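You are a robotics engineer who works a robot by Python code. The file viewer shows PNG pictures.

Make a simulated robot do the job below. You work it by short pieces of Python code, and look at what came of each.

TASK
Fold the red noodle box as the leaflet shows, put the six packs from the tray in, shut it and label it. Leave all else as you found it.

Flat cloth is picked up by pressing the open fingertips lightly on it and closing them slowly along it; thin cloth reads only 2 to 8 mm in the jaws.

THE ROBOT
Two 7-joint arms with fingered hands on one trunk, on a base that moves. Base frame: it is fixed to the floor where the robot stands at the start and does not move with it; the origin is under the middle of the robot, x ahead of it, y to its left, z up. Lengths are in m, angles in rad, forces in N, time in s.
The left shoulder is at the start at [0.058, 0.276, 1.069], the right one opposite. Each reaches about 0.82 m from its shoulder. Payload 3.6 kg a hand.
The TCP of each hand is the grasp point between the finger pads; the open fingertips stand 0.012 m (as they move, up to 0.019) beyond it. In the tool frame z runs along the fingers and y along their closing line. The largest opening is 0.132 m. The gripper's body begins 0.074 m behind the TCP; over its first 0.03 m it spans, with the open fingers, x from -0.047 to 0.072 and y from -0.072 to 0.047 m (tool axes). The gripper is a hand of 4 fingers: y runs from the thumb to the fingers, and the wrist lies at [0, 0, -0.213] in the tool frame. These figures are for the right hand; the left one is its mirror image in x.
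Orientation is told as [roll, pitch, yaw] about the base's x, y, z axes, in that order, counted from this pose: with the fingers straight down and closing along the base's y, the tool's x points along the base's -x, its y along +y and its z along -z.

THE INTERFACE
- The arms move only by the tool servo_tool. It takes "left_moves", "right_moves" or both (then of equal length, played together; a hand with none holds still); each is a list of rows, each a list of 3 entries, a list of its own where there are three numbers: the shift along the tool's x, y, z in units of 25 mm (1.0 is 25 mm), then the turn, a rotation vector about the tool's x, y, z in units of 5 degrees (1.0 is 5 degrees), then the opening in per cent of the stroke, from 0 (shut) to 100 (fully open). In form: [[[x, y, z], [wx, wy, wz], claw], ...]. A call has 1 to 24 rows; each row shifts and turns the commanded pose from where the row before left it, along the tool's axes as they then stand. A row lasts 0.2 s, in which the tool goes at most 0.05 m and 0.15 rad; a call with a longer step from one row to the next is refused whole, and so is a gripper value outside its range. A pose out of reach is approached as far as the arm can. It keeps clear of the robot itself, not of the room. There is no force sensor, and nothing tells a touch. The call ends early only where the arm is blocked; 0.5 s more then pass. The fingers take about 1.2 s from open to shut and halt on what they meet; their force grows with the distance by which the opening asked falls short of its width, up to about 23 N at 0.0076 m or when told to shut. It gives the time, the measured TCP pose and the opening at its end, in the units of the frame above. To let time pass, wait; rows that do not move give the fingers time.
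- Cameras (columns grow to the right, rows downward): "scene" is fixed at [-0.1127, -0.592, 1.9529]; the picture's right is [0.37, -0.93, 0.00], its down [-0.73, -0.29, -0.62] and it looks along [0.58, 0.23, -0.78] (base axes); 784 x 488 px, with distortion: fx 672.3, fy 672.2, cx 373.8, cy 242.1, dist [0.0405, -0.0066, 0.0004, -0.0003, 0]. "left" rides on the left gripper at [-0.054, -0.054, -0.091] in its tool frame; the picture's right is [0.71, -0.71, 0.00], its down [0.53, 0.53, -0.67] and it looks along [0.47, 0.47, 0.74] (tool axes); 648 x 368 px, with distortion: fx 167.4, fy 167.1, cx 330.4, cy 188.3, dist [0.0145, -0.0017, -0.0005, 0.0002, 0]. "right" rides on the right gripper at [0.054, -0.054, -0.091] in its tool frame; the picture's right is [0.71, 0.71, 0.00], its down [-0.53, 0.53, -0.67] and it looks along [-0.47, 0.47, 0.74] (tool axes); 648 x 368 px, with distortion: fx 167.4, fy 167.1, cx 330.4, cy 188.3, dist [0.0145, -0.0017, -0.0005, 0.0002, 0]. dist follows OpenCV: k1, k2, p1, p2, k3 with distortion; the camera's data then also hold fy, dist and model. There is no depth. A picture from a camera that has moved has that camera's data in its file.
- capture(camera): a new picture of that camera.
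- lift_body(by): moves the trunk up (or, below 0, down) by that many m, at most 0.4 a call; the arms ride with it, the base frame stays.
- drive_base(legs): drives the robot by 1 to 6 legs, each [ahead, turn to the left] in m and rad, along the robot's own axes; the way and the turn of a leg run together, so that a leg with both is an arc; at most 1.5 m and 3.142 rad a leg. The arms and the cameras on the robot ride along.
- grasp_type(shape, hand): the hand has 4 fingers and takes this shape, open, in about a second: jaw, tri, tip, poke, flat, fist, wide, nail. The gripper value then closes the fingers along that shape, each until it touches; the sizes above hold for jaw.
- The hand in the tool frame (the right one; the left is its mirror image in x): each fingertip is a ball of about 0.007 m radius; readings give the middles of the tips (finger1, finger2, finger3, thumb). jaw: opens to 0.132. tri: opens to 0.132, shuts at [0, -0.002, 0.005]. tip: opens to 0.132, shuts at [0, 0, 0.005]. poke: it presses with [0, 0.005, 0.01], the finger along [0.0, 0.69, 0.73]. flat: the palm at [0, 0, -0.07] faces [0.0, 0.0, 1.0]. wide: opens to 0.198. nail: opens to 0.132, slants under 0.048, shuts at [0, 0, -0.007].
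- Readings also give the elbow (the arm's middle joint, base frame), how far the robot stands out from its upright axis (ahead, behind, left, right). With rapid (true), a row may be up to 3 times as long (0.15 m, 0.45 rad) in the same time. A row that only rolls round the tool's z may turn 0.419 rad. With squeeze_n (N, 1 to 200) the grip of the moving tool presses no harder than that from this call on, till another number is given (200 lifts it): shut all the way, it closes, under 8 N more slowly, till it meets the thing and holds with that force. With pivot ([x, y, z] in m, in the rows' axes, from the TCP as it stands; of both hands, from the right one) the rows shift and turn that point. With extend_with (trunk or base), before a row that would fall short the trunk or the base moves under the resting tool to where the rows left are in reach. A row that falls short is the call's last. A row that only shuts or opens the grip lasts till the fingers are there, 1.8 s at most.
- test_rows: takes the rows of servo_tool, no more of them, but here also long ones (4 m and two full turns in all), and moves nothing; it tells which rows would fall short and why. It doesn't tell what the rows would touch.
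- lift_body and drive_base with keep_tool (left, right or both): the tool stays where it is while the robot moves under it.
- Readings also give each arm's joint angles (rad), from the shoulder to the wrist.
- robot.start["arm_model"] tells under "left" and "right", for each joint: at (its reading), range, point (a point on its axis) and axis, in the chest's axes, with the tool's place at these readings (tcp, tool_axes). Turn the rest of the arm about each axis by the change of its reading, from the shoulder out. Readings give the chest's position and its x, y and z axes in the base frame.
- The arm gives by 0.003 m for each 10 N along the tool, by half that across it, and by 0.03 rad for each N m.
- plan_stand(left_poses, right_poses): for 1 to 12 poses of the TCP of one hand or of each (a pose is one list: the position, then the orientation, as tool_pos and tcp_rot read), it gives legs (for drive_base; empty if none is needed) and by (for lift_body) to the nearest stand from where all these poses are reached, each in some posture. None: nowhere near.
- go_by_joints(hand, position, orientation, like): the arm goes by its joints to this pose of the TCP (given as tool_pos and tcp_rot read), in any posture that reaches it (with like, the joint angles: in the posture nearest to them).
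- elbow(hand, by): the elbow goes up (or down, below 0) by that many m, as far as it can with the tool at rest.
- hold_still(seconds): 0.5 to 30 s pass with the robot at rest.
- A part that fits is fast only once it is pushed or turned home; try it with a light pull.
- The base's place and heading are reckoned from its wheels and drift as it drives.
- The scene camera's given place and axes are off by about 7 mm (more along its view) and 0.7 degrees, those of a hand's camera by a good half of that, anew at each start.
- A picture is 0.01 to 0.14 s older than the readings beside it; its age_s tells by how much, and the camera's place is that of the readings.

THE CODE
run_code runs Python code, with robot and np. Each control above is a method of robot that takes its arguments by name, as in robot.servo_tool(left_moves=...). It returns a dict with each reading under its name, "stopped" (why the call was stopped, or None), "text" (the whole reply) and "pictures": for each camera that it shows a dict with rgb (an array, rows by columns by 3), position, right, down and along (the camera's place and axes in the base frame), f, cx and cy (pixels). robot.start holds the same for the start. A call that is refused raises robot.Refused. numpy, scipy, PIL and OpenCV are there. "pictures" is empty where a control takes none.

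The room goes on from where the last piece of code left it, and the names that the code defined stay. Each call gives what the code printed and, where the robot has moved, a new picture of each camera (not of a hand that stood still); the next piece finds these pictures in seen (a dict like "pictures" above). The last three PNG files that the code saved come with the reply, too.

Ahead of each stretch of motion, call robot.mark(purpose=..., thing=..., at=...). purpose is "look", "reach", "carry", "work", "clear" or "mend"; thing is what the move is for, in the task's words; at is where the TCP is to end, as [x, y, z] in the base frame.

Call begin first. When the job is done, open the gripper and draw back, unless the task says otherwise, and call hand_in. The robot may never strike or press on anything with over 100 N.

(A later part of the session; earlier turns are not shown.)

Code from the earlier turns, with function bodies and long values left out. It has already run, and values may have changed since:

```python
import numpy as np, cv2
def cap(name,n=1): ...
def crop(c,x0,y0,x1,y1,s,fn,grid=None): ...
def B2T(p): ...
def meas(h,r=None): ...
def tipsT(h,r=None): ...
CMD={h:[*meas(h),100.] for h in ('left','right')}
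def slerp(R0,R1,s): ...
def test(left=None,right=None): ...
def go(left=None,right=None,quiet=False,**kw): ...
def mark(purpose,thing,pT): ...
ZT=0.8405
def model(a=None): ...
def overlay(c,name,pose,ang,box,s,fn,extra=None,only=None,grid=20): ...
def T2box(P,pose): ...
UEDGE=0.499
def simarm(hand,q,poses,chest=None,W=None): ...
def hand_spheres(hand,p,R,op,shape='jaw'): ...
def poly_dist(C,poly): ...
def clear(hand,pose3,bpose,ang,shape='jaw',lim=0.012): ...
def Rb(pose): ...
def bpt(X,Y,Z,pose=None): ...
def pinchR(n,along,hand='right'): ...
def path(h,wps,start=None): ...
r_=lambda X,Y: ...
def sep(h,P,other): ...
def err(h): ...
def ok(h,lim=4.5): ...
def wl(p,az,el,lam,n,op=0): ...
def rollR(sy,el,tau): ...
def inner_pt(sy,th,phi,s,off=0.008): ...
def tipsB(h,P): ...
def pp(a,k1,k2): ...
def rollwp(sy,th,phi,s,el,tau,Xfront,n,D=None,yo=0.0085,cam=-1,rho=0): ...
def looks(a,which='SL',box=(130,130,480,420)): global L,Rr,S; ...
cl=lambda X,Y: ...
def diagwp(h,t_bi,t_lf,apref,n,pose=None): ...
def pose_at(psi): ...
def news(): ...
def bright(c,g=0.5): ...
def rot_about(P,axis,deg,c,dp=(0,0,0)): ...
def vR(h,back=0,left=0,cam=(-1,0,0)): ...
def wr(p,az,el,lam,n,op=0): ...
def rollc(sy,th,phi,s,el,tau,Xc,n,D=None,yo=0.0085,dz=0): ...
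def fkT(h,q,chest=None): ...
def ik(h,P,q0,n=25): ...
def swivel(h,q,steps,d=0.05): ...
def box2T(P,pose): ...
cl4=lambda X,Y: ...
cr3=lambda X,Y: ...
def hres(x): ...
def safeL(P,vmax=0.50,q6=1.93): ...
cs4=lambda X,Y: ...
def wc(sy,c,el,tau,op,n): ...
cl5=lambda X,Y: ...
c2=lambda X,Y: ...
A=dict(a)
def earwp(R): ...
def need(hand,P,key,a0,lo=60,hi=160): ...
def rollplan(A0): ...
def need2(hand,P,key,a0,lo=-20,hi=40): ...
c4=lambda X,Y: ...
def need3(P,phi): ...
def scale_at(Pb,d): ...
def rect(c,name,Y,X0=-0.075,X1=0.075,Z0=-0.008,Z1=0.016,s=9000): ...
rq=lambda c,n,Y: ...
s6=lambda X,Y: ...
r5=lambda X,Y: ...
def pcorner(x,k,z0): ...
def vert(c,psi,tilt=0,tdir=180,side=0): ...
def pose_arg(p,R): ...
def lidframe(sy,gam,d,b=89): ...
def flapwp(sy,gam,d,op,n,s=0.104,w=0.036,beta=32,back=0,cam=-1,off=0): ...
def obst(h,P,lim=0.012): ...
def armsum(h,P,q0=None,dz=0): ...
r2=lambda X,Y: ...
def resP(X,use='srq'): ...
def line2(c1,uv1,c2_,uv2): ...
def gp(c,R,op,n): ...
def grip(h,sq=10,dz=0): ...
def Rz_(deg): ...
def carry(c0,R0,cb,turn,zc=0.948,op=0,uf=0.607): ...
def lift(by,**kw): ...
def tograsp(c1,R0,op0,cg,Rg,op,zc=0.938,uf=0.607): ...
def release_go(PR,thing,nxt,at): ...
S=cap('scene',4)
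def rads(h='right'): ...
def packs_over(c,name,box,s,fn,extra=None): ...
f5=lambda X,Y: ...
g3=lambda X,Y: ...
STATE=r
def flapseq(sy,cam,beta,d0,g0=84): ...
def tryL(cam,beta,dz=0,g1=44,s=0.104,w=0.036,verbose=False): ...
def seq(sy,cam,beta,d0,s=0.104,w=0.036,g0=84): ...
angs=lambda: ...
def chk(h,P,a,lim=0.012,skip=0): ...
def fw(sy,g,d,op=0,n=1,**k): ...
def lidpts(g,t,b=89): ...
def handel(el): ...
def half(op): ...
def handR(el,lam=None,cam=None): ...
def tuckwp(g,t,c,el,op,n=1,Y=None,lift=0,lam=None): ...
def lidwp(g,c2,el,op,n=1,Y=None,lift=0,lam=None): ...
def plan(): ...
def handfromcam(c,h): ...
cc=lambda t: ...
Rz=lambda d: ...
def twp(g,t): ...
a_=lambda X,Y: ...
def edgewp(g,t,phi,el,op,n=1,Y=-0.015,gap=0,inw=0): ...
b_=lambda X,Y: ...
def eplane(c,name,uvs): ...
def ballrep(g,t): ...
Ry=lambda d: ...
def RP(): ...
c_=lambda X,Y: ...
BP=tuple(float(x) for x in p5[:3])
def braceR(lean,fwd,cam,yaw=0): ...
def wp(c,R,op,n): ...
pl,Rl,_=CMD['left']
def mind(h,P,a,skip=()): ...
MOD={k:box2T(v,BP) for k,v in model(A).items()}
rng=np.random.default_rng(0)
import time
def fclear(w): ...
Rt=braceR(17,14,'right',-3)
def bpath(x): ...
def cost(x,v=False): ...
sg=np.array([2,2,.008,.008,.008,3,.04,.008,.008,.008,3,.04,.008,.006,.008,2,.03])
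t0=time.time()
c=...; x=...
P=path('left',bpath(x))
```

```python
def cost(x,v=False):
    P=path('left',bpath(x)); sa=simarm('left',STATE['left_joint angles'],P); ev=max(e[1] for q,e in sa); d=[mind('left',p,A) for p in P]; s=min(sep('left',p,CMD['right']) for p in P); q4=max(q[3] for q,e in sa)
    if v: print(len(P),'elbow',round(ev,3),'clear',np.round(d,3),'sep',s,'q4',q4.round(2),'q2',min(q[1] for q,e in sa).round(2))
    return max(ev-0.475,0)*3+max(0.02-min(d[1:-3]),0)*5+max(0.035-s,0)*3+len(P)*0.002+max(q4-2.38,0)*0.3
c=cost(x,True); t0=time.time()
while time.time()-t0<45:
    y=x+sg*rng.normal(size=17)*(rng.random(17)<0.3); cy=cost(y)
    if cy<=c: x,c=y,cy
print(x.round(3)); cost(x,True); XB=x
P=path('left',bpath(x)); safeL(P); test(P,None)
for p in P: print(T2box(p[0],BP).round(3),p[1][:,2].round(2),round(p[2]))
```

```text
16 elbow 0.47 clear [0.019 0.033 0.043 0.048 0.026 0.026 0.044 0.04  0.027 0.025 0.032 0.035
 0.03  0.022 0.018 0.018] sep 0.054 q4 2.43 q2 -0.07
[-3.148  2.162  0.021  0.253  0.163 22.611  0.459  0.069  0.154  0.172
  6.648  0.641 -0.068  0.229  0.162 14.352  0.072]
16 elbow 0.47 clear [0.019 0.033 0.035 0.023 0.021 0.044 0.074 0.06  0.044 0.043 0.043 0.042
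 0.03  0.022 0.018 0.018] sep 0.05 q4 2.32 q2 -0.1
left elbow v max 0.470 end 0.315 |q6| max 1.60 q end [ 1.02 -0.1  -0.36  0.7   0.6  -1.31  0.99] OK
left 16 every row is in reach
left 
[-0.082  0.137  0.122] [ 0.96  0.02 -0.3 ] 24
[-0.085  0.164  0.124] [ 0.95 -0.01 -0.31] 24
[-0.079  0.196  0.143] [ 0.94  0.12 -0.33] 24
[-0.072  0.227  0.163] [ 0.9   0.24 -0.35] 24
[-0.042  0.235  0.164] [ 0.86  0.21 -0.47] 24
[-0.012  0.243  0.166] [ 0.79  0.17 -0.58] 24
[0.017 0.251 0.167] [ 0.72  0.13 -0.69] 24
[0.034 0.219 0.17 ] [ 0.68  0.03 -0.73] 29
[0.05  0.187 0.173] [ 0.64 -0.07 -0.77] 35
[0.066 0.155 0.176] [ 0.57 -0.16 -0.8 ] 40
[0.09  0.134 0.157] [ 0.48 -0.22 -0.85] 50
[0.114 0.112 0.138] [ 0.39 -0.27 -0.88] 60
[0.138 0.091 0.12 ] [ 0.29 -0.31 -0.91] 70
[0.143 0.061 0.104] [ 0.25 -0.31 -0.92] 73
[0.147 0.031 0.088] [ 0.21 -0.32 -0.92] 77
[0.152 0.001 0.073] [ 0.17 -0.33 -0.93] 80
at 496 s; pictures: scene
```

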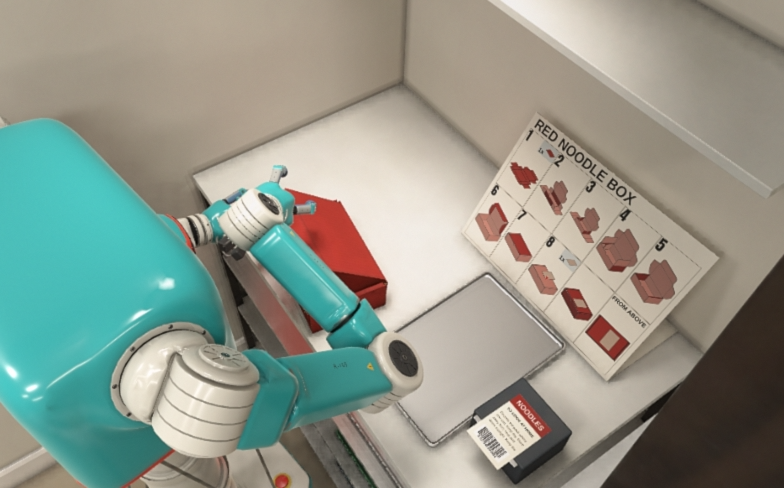

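```python
def armsep(e,P,Pother,h='right'):
    wri=P[0]-0.213*P[1][:,2]; Ls=np.linspace(e,wri,12); C,rad,nm=hand_spheres(h,*Pother[:3])
    d=(np.linalg.norm(Ls[:,None]-C[None],axis=2)-rad[None]).min()-0.048
    dt=min(poly_dist(Ls,MOD[k]).min() for k in ('t','l'))-0.048
    return round(float(d),3),round(float(dt),3)
sa=simarm('left',STATE['left_joint angles'],P)
print([armsep(e,p,CMD['right']) for (q,e),p in zip(sa,P)]); print(sa[-1][1])
for lean,fwd,yaw in ((25,14,-6),(32,14,-8),(38,14,-10)):
    Rt=braceR(lean,fwd,'right',yaw); P2=path('left',bpath(x)); sa=simarm('left',STATE['left_joint angles'],P2)
    print(lean,[armsep(e,p,CMD['right']) for (q,e),p in zip(sa,P2)][-6:],sa[-1][1].round(3),sa[-1][0].round(2),max(e[1] for q,e in sa).round(3))
    w=wp((0.138,-0.008,0.048),Rt,80,1); print('   ',fclear(w),tipsB('left',w)[2:].round(3).tolist())
```

```text
[(0.133, 0.147), (0.148, 0.155), (0.134, 0.144), (0.121, 0.134), (0.107, 0.117), (0.107, 0.11), (0.122, 0.119), (0.113, 0.115), (0.101, 0.109), (0.091, 0.103), (0.08, 0.087), (0.073, 0.075), (0.067, 0.068), (0.044, 0.053), (0.022, 0.043), (-0.0, 0.044)]
[0.45365112 0.31452979 1.12986346]
25 [(0.101, 0.102), (0.096, 0.09), (0.09, 0.083), (0.068, 0.065), (0.044, 0.052), (0.021, 0.049)] [0.46  0.325 1.138] [ 1.05 -0.06 -0.36  0.61  0.82 -1.26  0.85] 0.48
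    {'f3': (np.float64(3.9), [0.094, 0.047, 0.06]), 'f4': (np.float64(0.4), [0.089, -0.038, 0.073]), 'body': (np.float64(29.0), [0.09, 0.04, 0.12])} [[0.101, 0.03, 0.021], [0.093, -0.046, 0.057]]
32 [(0.118, 0.114), (0.115, 0.103), (0.108, 0.093), (0.085, 0.075), (0.061, 0.061), (0.033, 0.06)] [0.47  0.325 1.157] [ 1.11 -0.05 -0.34  0.43  1.02 -1.22  0.69] 0.493
    {'f3': (np.float64(6.1), [0.096, 0.049, 0.054]), 'f4': (np.float64(2.2), [0.091, -0.04, 0.067]), 'body': (np.float64(26.6), [0.093, 0.05, 0.114])} [[0.102, 0.028, 0.017], [0.092, -0.043, 0.062]]
38 [(0.133, 0.124), (0.131, 0.113), (0.121, 0.102), (0.097, 0.083), (0.071, 0.07), (0.045, 0.062)] [0.472 0.329 1.16 ] [ 1.12 -0.03 -0.36  0.36  1.17 -1.24  0.58] 0.504
    {'f3': (np.float64(8.2), [0.098, 0.051, 0.048]), 'f4': (np.float64(2.2), [0.09, -0.036, 0.071]), 'body': (np.float64(24.5), [0.096, 0.058, 0.108])} [[0.102, 0.026, 0.014], [0.091, -0.04, 0.066]]
at 496 s; pictures: none, as the robot has not moved
```

```python
def bpath2(x,Yc):
    return bpath(x)[:4]+[wp((0.145,0.10,0.115),slerp(Rl,Rt,0.9),70,2),wp((0.156,Yc+0.006,0.066),Rt,80,2)]
for lean,fwd,yaw,Yc in ((28,20,-6,0.015),(28,24,-8,0.015),(32,22,-8,0.012)):
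    Rt=braceR(lean,fwd,'right',yaw); P2=path('left',bpath2(x,Yc)); w=wp((0.140,Yc,0.052),Rt,80,1); P3=P2+path('left',[w],P2[-1]); sa=simarm('left',STATE['left_joint angles'],P3)
    print(lean,fwd,[armsep(e,p,CMD['right']) for (q,e),p in zip(sa,P3)][-3:],sa[-1][1].round(3),sa[-1][0].round(2),max(e[1] for q,e in sa).round(3),np.round([mind('left',p,A) for p in P3],3))
    print('   ',fclear(w),tipsB('left',w)[2:].round(3).tolist())
    print('   later',[armsep(sa[-1][1],w,edgewp(41,t,ph,el,66))[0] for t,ph,el in ((16,20,60),(30,30,42),(50,15,40),(75,0,50),(100,0,58))])
```

```text
28 20 [(0.066, 0.051), (0.047, 0.038), (0.047, 0.022)] [0.43  0.359 1.09 ] [ 0.85  0.02 -0.4   0.88  0.84 -1.21  0.9 ] 0.482 [0.019 0.033 0.035 0.025 0.024 0.046 0.077 0.062 0.045 0.042 0.045 0.041
 0.033 0.021 0.019 0.019 0.002]
    {'f3': (np.float64(2.7), [0.093, 0.068, 0.057]), 'f4': (np.float64(2.4), [0.09, -0.016, 0.075]), 'body': (np.float64(22.2), [0.084, 0.065, 0.116])} [[0.104, 0.05, 0.019], [0.096, -0.025, 0.059]]
   later [0.049, 0.053, 0.05, 0.048, 0.051]
28 24 [(0.069, 0.048), (0.052, 0.033), (0.051, 0.016)] [0.422 0.368 1.08 ] [ 0.81  0.05 -0.44  0.95  0.85 -1.16  0.9 ] 0.484 [ 0.019  0.033  0.036  0.025  0.023  0.044  0.074  0.061  0.043  0.04
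  0.043  0.04   0.034  0.021  0.018  0.018 -0.   ]
    {'f3': (np.float64(2.6), [0.093, 0.068, 0.053]), 'f4': (np.float64(-0.3), [0.089, -0.016, 0.072]), 'body': (np.float64(16.8), [0.08, 0.065, 0.112])} [[0.106, 0.049, 0.017], [0.095, -0.025, 0.057]]
   later [0.054, 0.057, 0.053, 0.048, 0.049]
32 22 [(0.077, 0.054), (0.057, 0.038), (0.057, 0.022)] [0.429 0.366 1.089] [ 0.85  0.04 -0.42  0.86  0.95 -1.17  0.84] 0.489 [0.019 0.033 0.036 0.025 0.025 0.047 0.078 0.063 0.045 0.042 0.045 0.039
 0.033 0.021 0.018 0.019 0.002]
    {'f3': (np.float64(3.6), [0.094, 0.066, 0.052]), 'f4': (np.float64(2.2), [0.089, -0.016, 0.076]), 'body': (np.float64(18.2), [0.084, 0.067, 0.111])} [[0.105, 0.045, 0.016], [0.095, -0.026, 0.061]]
   later [0.06, 0.062, 0.059, 0.056, 0.057]
at 496 s; pictures: none, as the robot has not moved
```

```python
Rt=braceR(28,20,'right',-6); Wb=bpath2(x,0.015)+[wp((0.1395,0.015,0.054),Rt,80,2)]; PL=path('left',Wb); test(PL,None)
if safeL(PL,0.49):
    mark('reach','red noodle box',PL[-1][0]); r=go(PL,None)
print(fclear((*meas('left'),80)))
looks(A,'SL',box=(200,100,480,360)); Rr=cap('right',3); overlay(Rr,'right',BP,A,(0,0,440,260),3,'r.png',extra=tipsT('right'))
```

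```text
left 18 every row is in reach
left 
left elbow v max 0.482 end 0.360 |q6| max 1.43 q end [ 0.85  0.02 -0.4   0.89  0.84 -1.22  0.91] OK
left p [0.7467 0.1566 0.8995] z [ 0.21 -0.52 -0.83] y [ 0.84  0.53 -0.12] open 0.1038 elb [0.428 0.36  1.087] q [ 0.84  0.02 -0.39  0.92  0.83 -1.23  0.91]
right p [0.5434 0.1829 1.082 ] z [ 0.46  0.59 -0.66] y [0.45 0.49 0.75] open 0.0873 elb [ 0.508 -0.182  1.079] q [ 0.8   0.27 -0.97  2.26  0.35 -1.61  0.84]
chest [0.196 0.081 1.279] t 499.7
left joints allow a turn about the tool's z of [4.014, -2.269]
 err left [-1.3  1.7 -0.9] [-0.2 -0.   0. ]
{'f3': (np.float64(0.6), [0.091, 0.07, 0.058]), 'f4': (np.float64(1.5), [0.088, -0.014, 0.076]), 'body': (np.float64(21.4), [0.082, 0.066, 0.117])}
at 500 s; pictures: scene, left, s.png, l.png, r.png
```

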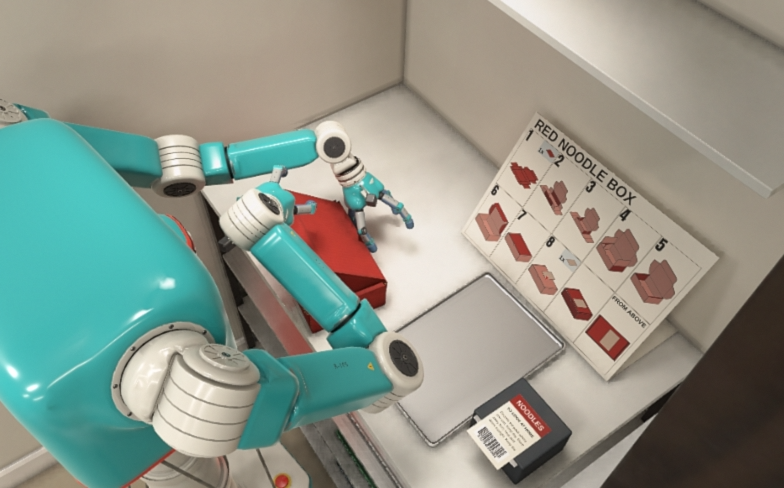

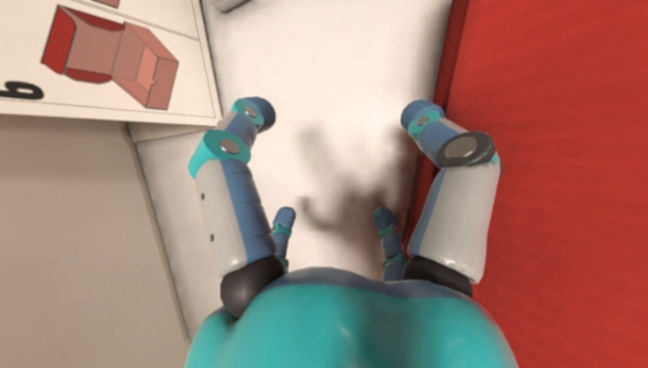

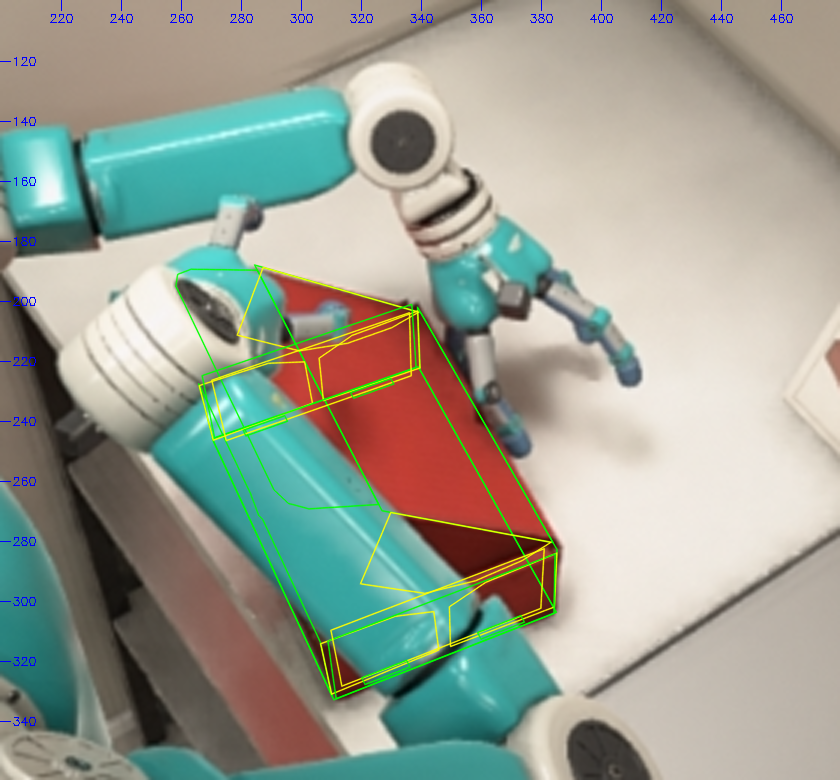

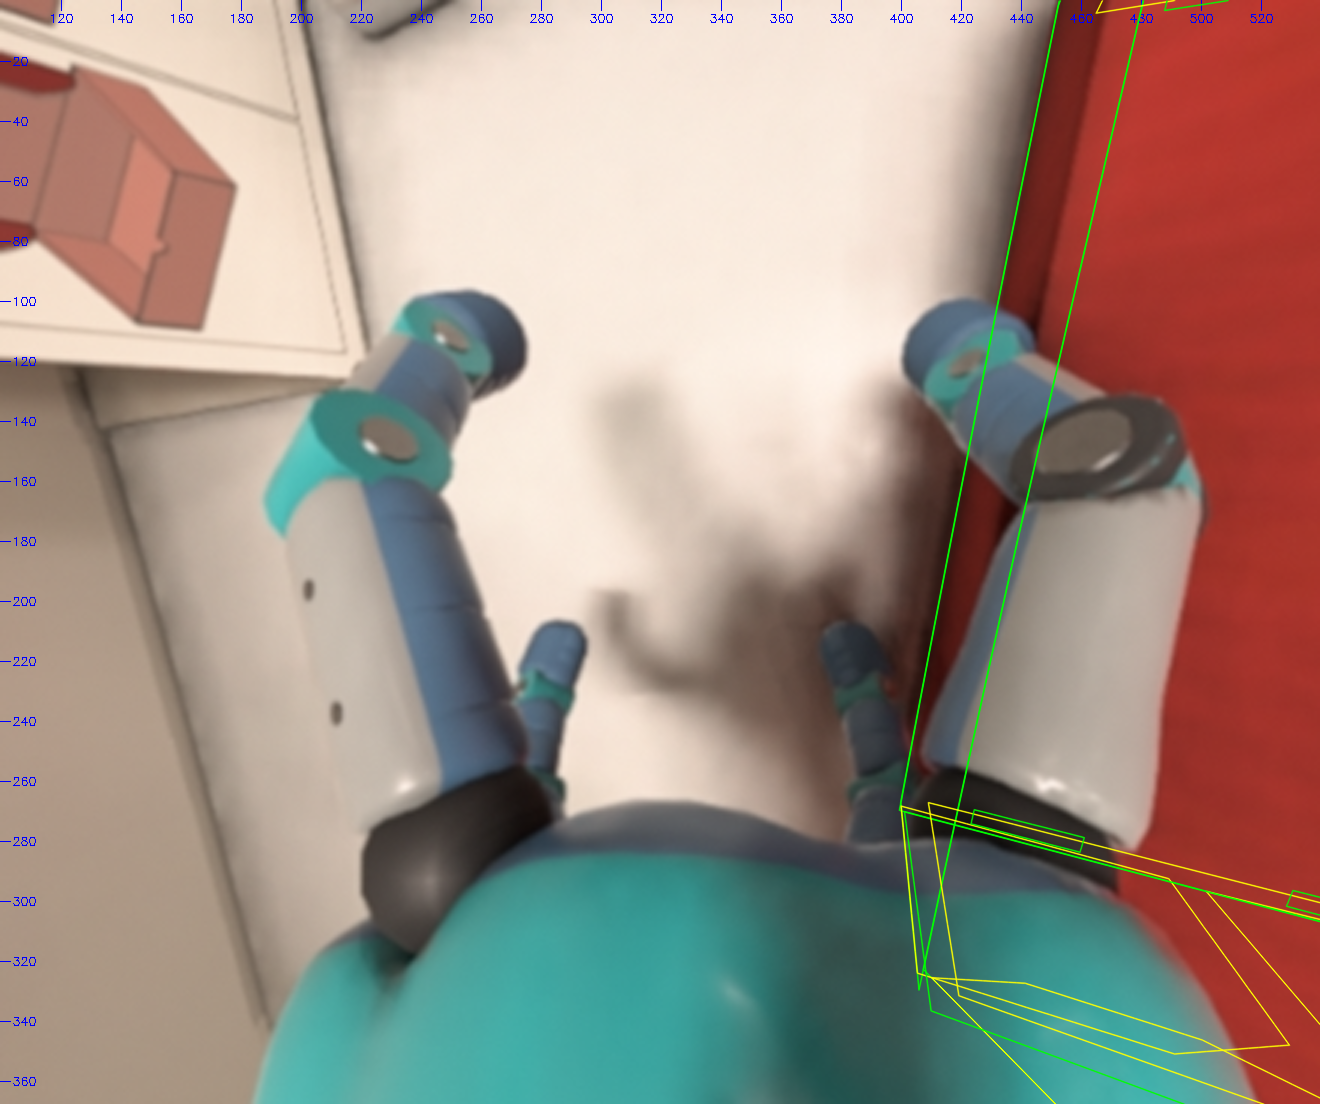

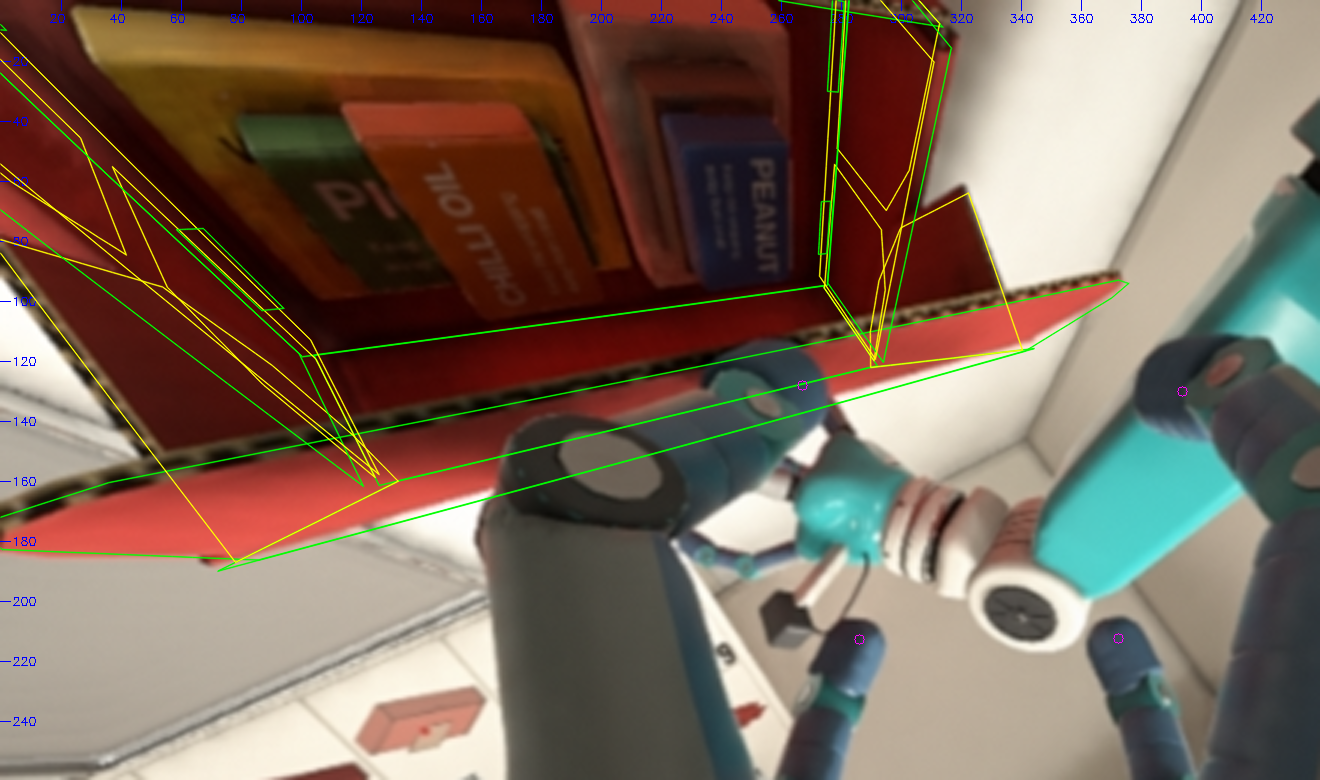

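```python
G0=40.5; C,es,nl,et,nt=lidpts(G0,14); pr,Rr0,op=CMD['right']
P=path('right',[(pr+Rb(BP)@(et*0.0062-nt*0.0025),Rr0,op,2)])
before=meas('right')[0]
mark('mend','tuck flap',P[-1][0]); r=go(None,P)
Rr=cap('right',3); d=Rb(BP).T@(handfromcam(Rr,'right')[0]-before); print('moved et,nt',d@et,d@nt); ballrep(G0,14)
crop(bright(Rr,0.6),200,95,320,155,10,'a.png',10); overlay(Rr,'right',BP,dict(A,l=91-G0,t=14),(0,0,440,260),3,'r.png',extra=tipsT('right'))
```

```text
left p [0.7466 0.1565 0.8994] z [ 0.21 -0.52 -0.83] y [ 0.84  0.53 -0.12] open 0.1057 elb [0.428 0.36  1.087] q [ 0.84  0.02 -0.39  0.91  0.83 -1.23  0.91]
right p [0.5371 0.1828 1.0821] z [ 0.46  0.59 -0.66] y [0.45 0.49 0.75] open 0.0873 elb [ 0.505 -0.181  1.077] q [ 0.8   0.26 -0.98  2.27  0.33 -1.63  0.85]
chest [0.196 0.081 1.279] t 501.2
right joints allow a turn about the tool's z of [1.222, -4.712]
 err right [-1.1 -0.4 -0.5] [ 0.1 -0.1  0.1]
moved et,nt 0.0047556924773537205 -0.0022645690686073387
ball c,n 0.0673 0.0059 [-0.091  -0.013   0.1984] back ball s,n 0.0431 0.0563
at 501 s; pictures: scene, right, a.png, r.png
```

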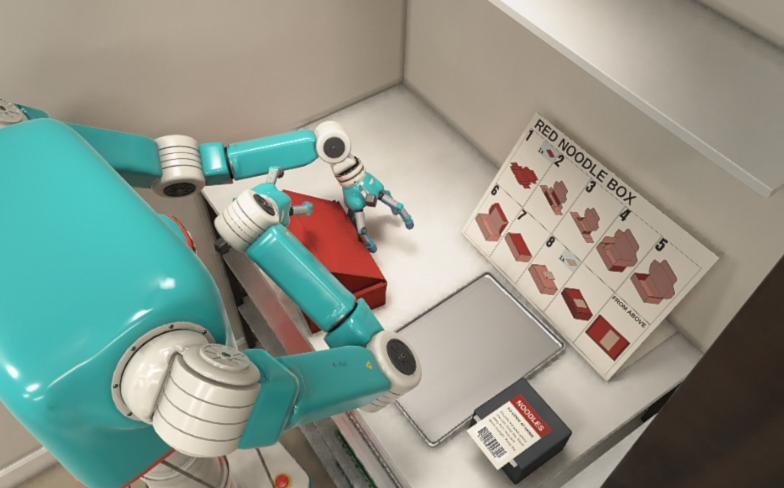

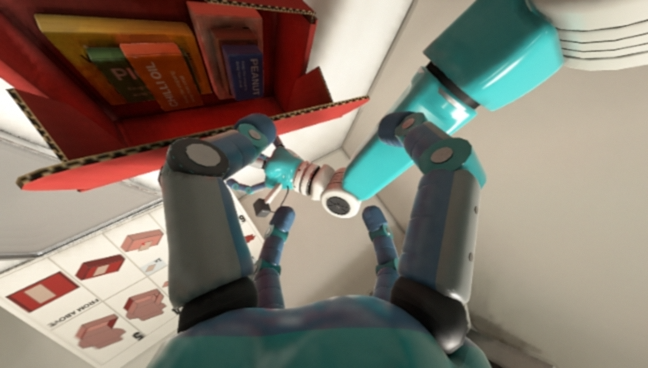

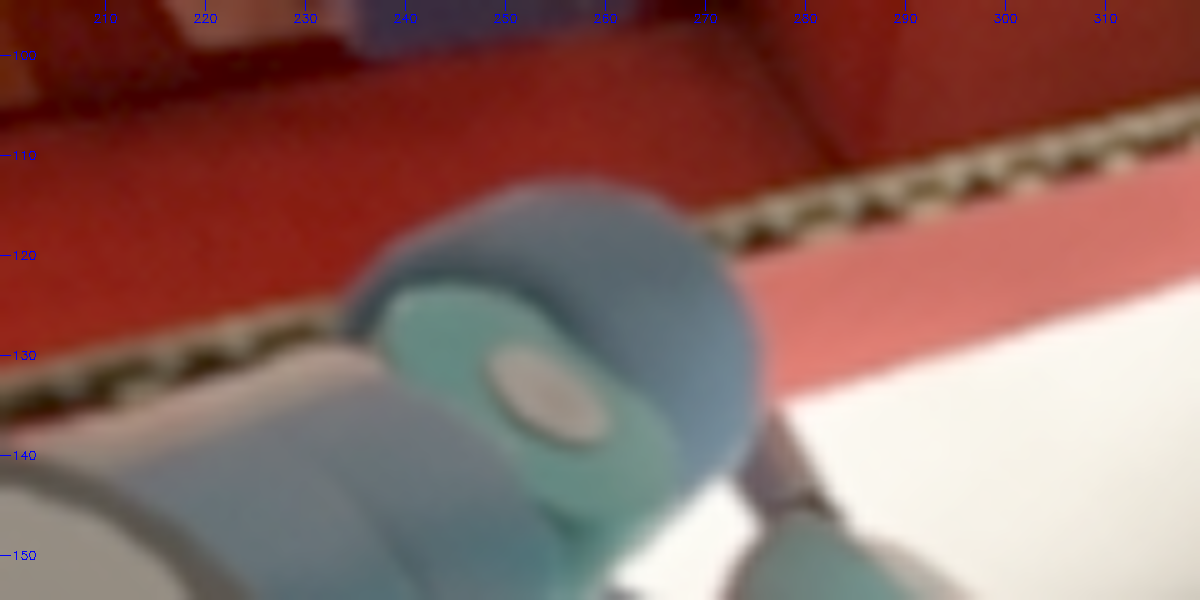

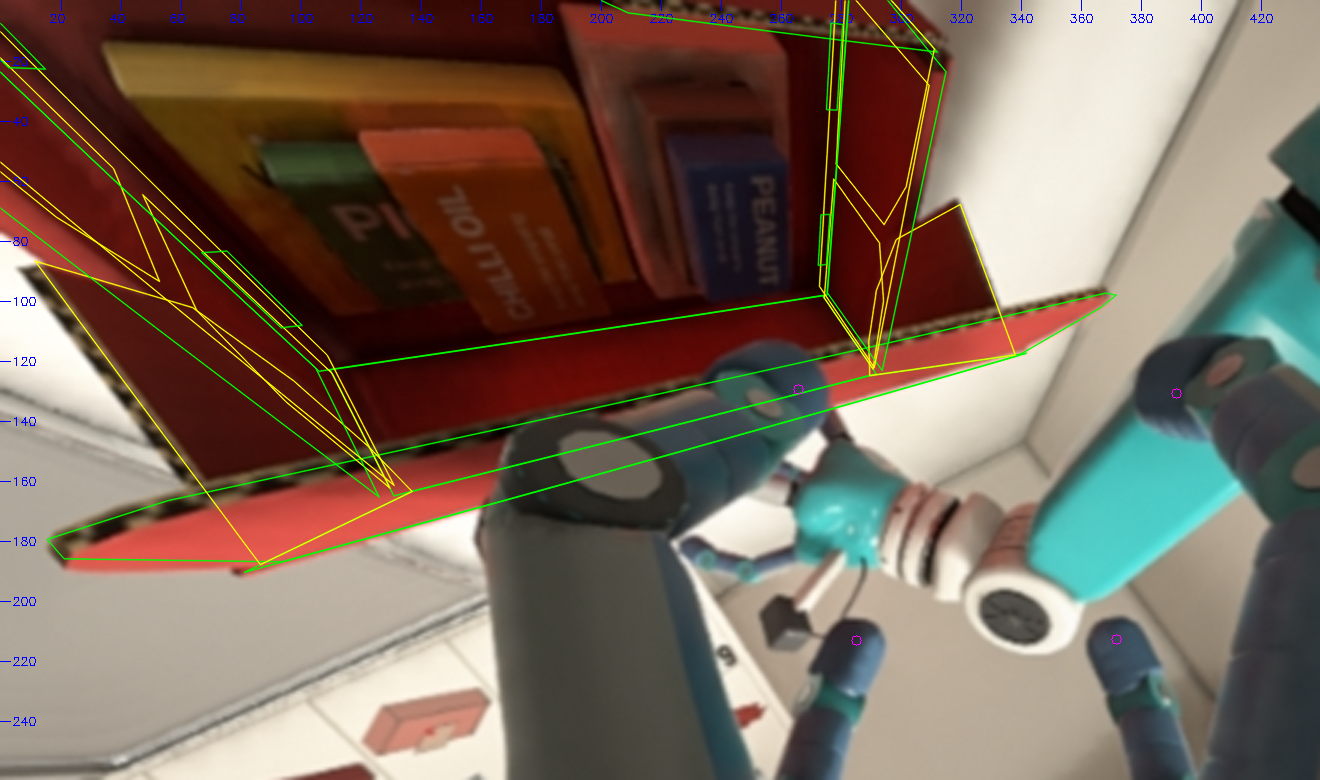

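```python
TT=[(40.5,24,50,55),(40.5,35,44,50),(40.5,47,35,47),(40.5,60,22,47),(40.5,73,8,48)]
W=[edgewp(g,t,ph,el,66,inw=0.0018,Y=-0.014) for g,t,ph,el in TT]+[tuckwp(40,86,0.0585,49,66,Y=-0.014),tuckwp(39,97,0.057,49,66,Y=-0.014),tuckwp(37,106,0.056,48,66,Y=-0.014)]
GT=[(g,t) for g,t,_,_ in TT]+[(40,86),(39,97),(37,106)]
print(tipsB('right',CMD['right'])[3].round(4),tipsB('right',edgewp(40.5,14,55,60,66,inw=0.0006,Y=-0.014))[3].round(4))
eL=B2T(STATE['left_elbow'])
for w,(g,t) in zip(W,GT): print(g,t,tipsB('right',w)[3].round(4),clear('right',w[:3],BP,dict(A,l=91-g,t=t),lim=0.015),sep('right',w[:3],CMD['left']),armsep(eL,CMD['left'],w)[0])
PR=path('right',W); armsum('right',PR); test(None,PR)
```

```text
[-0.0903 -0.0142  0.1992] [-0.0911 -0.014   0.1982]
40.5 24 [-0.0946 -0.014   0.1876] {'t': 'f4 -1'} 0.098 0.048
40.5 35 [-0.0976 -0.014   0.176 ] {'t': 'f4 -1'} 0.106 0.047
40.5 47 [-0.0981 -0.014   0.1632] {'t': 'f4 -1'} 0.109 0.047
40.5 60 [-0.0954 -0.014   0.1498] {'t': 'f4 -0'} 0.106 0.046
40.5 73 [-0.0896 -0.014   0.1375] {'l': 'f3 14', 't': 'f4 0'} 0.101 0.047
40 86 [-0.081  -0.014   0.1259] {'l': 'f3 4', 't': 'f4 0'} 0.094 0.049
39 97 [-0.0733 -0.014   0.1163] {'l': 'f3 4', 't': 'f4 0'} 0.09 0.05
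37 106 [-0.067  -0.014   0.1068] {'l': 'f3 5', 't': 'f4 0'} 0.088 0.053
right 8 q min [ 0.71  0.24 -1.28  2.13 -0.07 -1.65  0.88] max [ 0.78  0.34 -1.09  2.28  0.17 -1.39  0.93] elbow v -0.214 -0.177 cab 0.292 end [ 0.71  0.34 -1.28  2.13 -0.07 -1.39  0.93] [ 0.49 -0.21  1.06]
right 8 every row is in reach
right
at 501 s; pictures: scene
```

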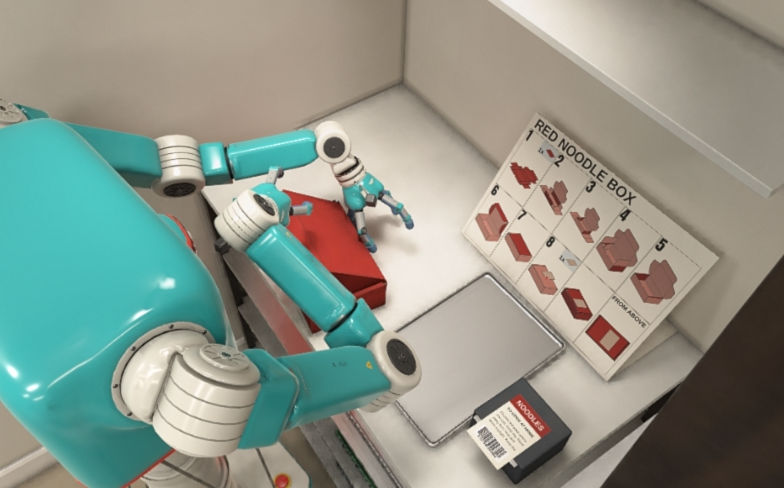

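```python
mark('work','tuck flap',PR[5][0]); r=go(None,PR[:6])
A.update(l=51,t=86); ballrep(40,86); print('left',err('left'))
looks(A,'SL',box=(200,100,480,360)); Rr=cap('right',3); overlay(Rr,'right',BP,A,(0,0,440,260),3,'r.png',extra=tipsT('right'))
```

```text
left p [0.7465 0.1567 0.8995] z [ 0.22 -0.52 -0.83] y [ 0.84  0.54 -0.12] open 0.1061 elb [0.428 0.36  1.087] q [ 0.84  0.02 -0.39  0.92  0.83 -1.23  0.91]
right p [0.5197 0.1852 1.0528] z [ 0.62  0.55 -0.57] y [0.3  0.5  0.81] open 0.0874 elb [ 0.493 -0.177  1.066] q [ 0.77  0.24 -1.23  2.27 -0.02 -1.65  0.89]
chest [0.196 0.081 1.279] t 502.5
right hand out of reach, approached as far as the arm can row 3 (row 3: the arm would meet the robot's body; short by 0.003 m and 0.017 rad)
right joints allow a turn about the tool's z of [1.745, -3.316]
 err right [-20.4   2.7  40.9] [-0.3 -1.4  0. ]
ball c,n 0.0426 0.0504 [-0.1001 -0.0131  0.1665] back ball s,n 0.0439 0.0312
left (array([-1.56263148,  1.75342402, -0.94849669]), array([-0.38460103, -0.15732879,  0.19608501]))
at 503 s; pictures: scene, right, s.png, l.png, r.png
```

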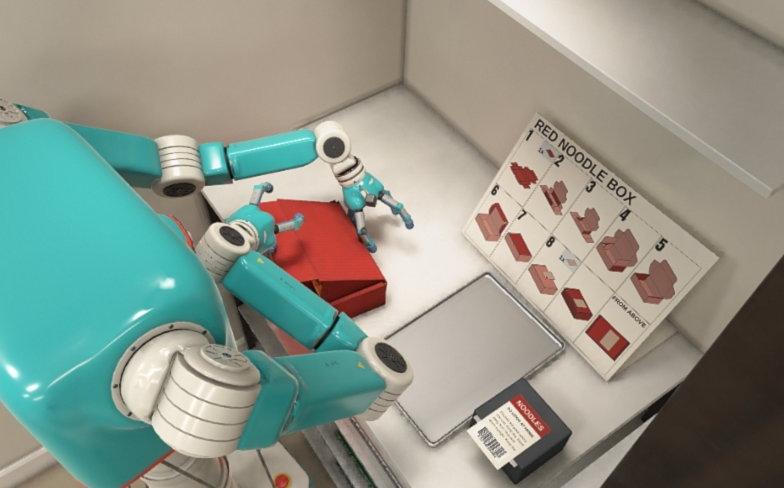

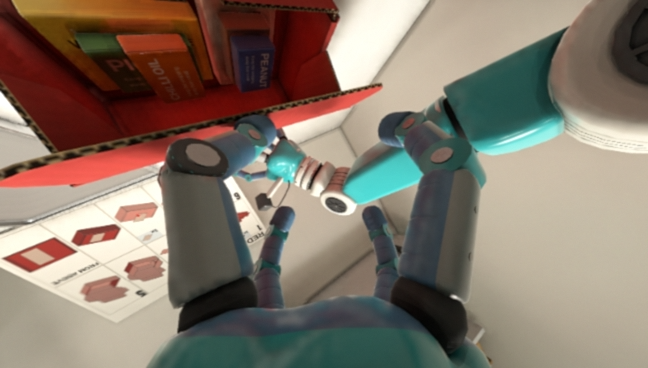

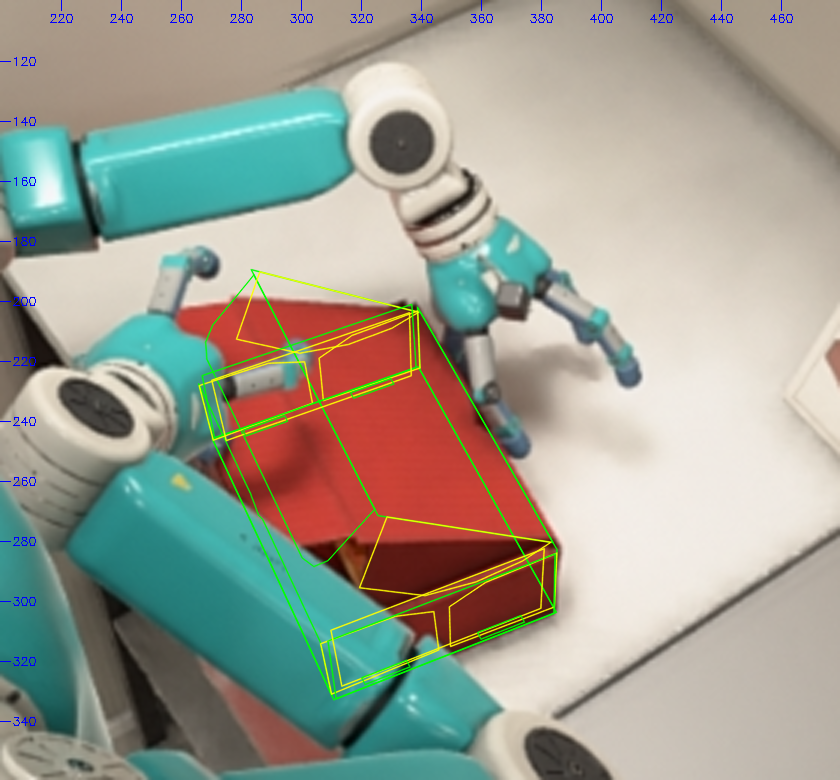

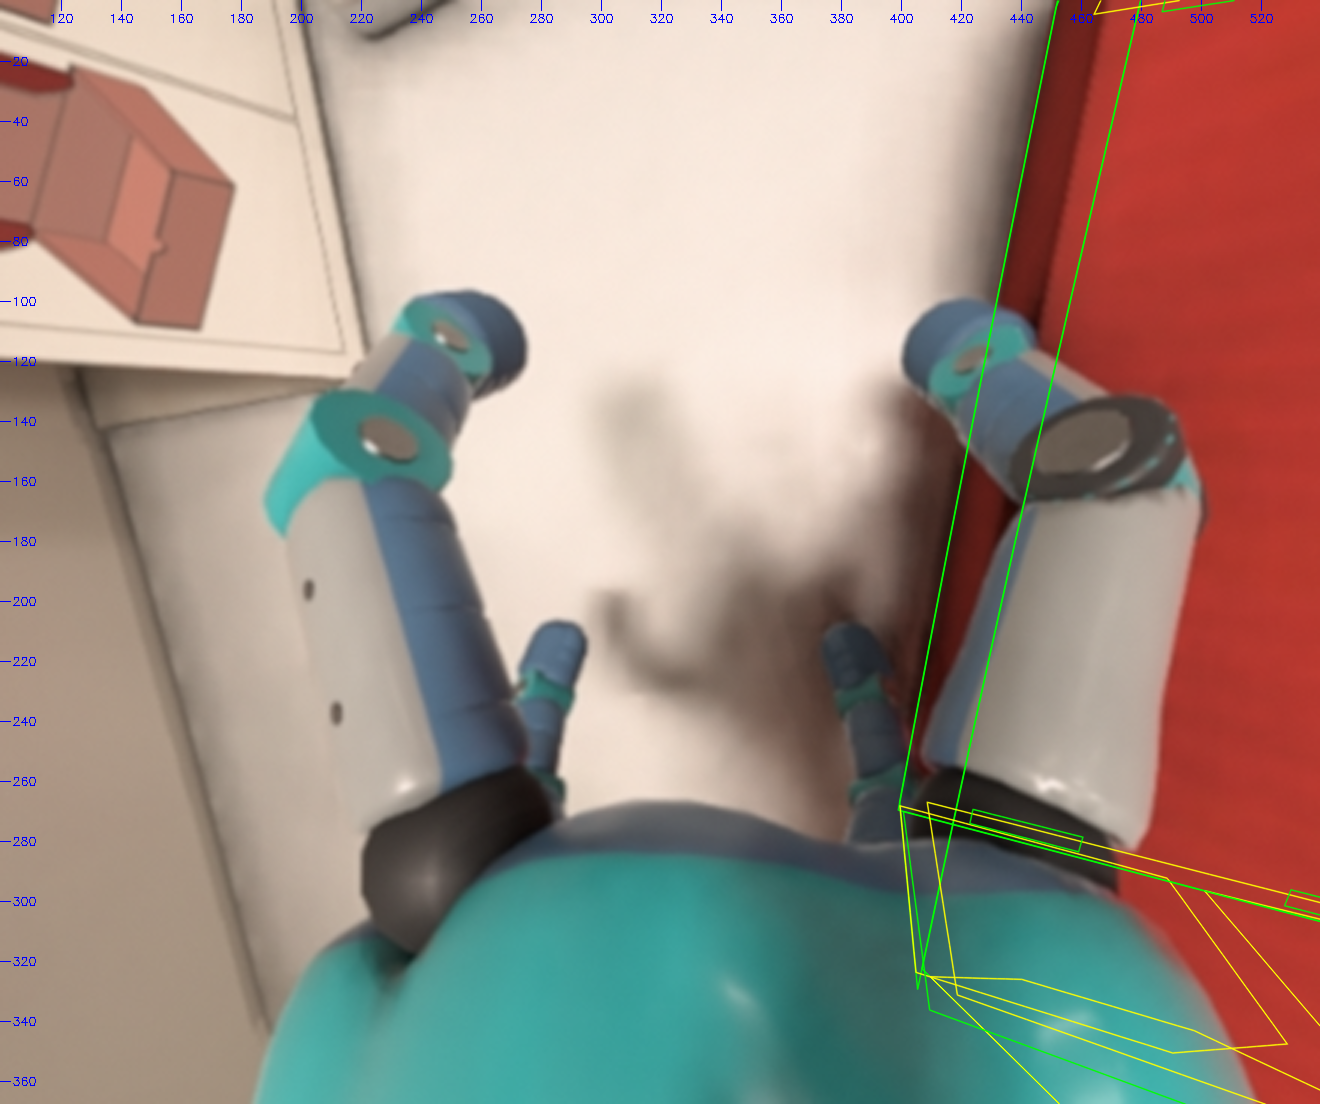

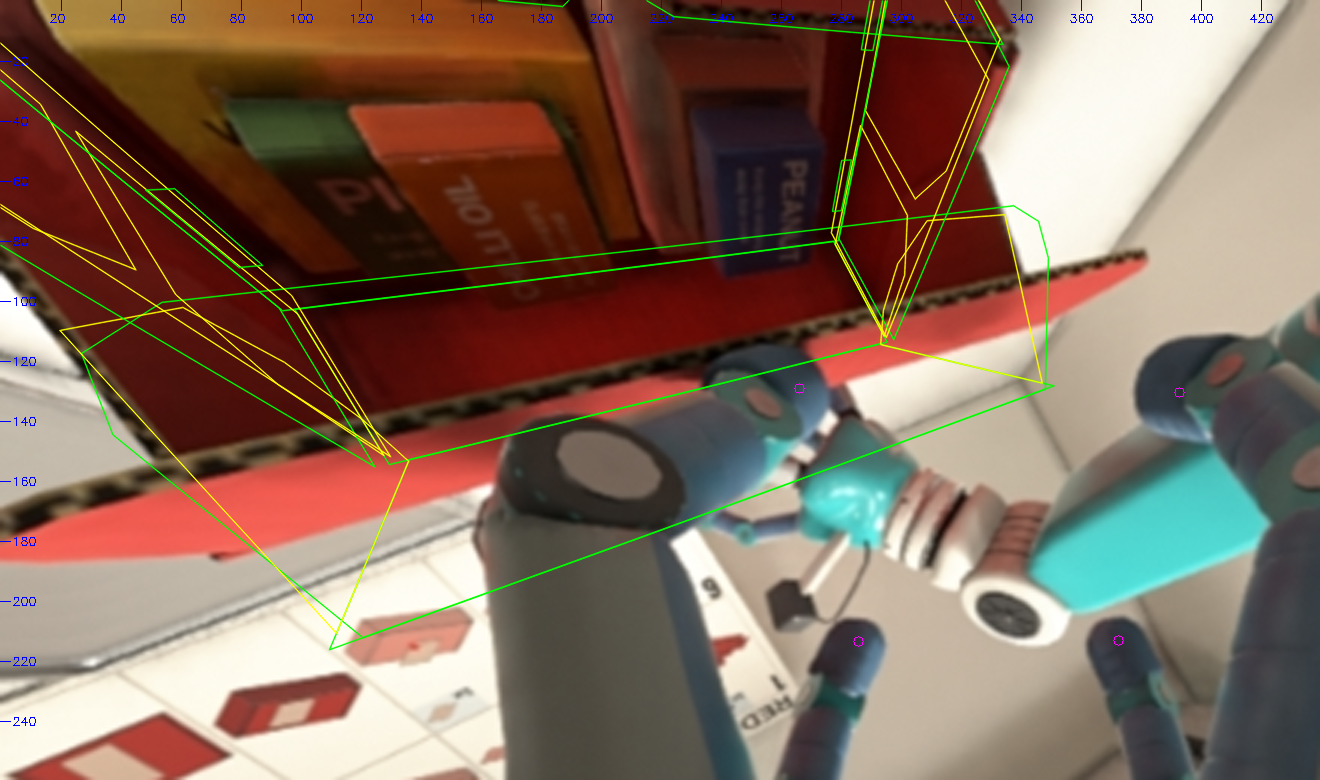

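```python
pm,Rm=handfromcam(Rr,'right'); print(pm,meas('right')[0])
CMD['right']=[meas('right')[0],meas('right')[1],66.]
crop(bright(S,0.8),240,170,410,350,5.5,'a.png',10)
crop(bright(Rr,0.6),0,0,400,230,3.3,'b.png',20)
print(STATE['text'][:1500])
```

```text
[0.52119449 0.18533102 1.05275684] [0.51966814 0.18518865 1.0528    ]
clock: 502.5
left_tool_pos: [0.7067, -0.2869, 0.8995]
left_tcp_rot: [-0.144, -0.584, -1.514]
left_opening: 0.1061
left_shape: jaw
left_fingertips: [[-0.0609, -0.0002, 0.0053], [-0.001, 0.06, 0.0059], [0.0598, -0.0002, 0.0047], [0.0006, -0.0588, 0.0052]]
left_joint angles: [0.841, 0.024, -0.389, 0.915, 0.829, -1.229, 0.908]
left_elbow: [0.5562, 0.0601, 1.0866]
right_tool_pos: [0.5345, -0.1366, 1.0528]
right_tcp_rot: [0.961, -0.143, -1.337]
right_opening: 0.0874
right_shape: jaw
right_fingertips: [[0.0499, 0.0004, 0.0049], [0.0002, 0.05, 0.0044], [-0.0509, -0.001, 0.0047], [0.0006, -0.0497, 0.0064]]
right_joint angles: [0.77, 0.241, -1.23, 2.274, -0.021, -1.646, 0.89]
right_elbow: [0.3102, -0.422, 1.0659]
right hand out of reach, approached as far as the arm can: row 3 (row 3: the arm would meet the robot's body; short by 0.003 m and 0.017 rad)
right joints allow a turn about the tool's z of: [1.745, -3.316]
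trunk travel left (down, up): [-0.555, 0.121]
robot x, y, heading: [0.2095, -0.0378, -0.443]
stands out: [0.628, 0.259, 0.348, 0.37]
chest position: [0.2078, -0.0424, 1.2786]
chest axes: [[0.9052, -0.4249, -0.0046], [0.4249, 0.9052, 0.0], [0.0042, -0.002, 1.0]]
at 503 s; pictures: a.png, b.png
```

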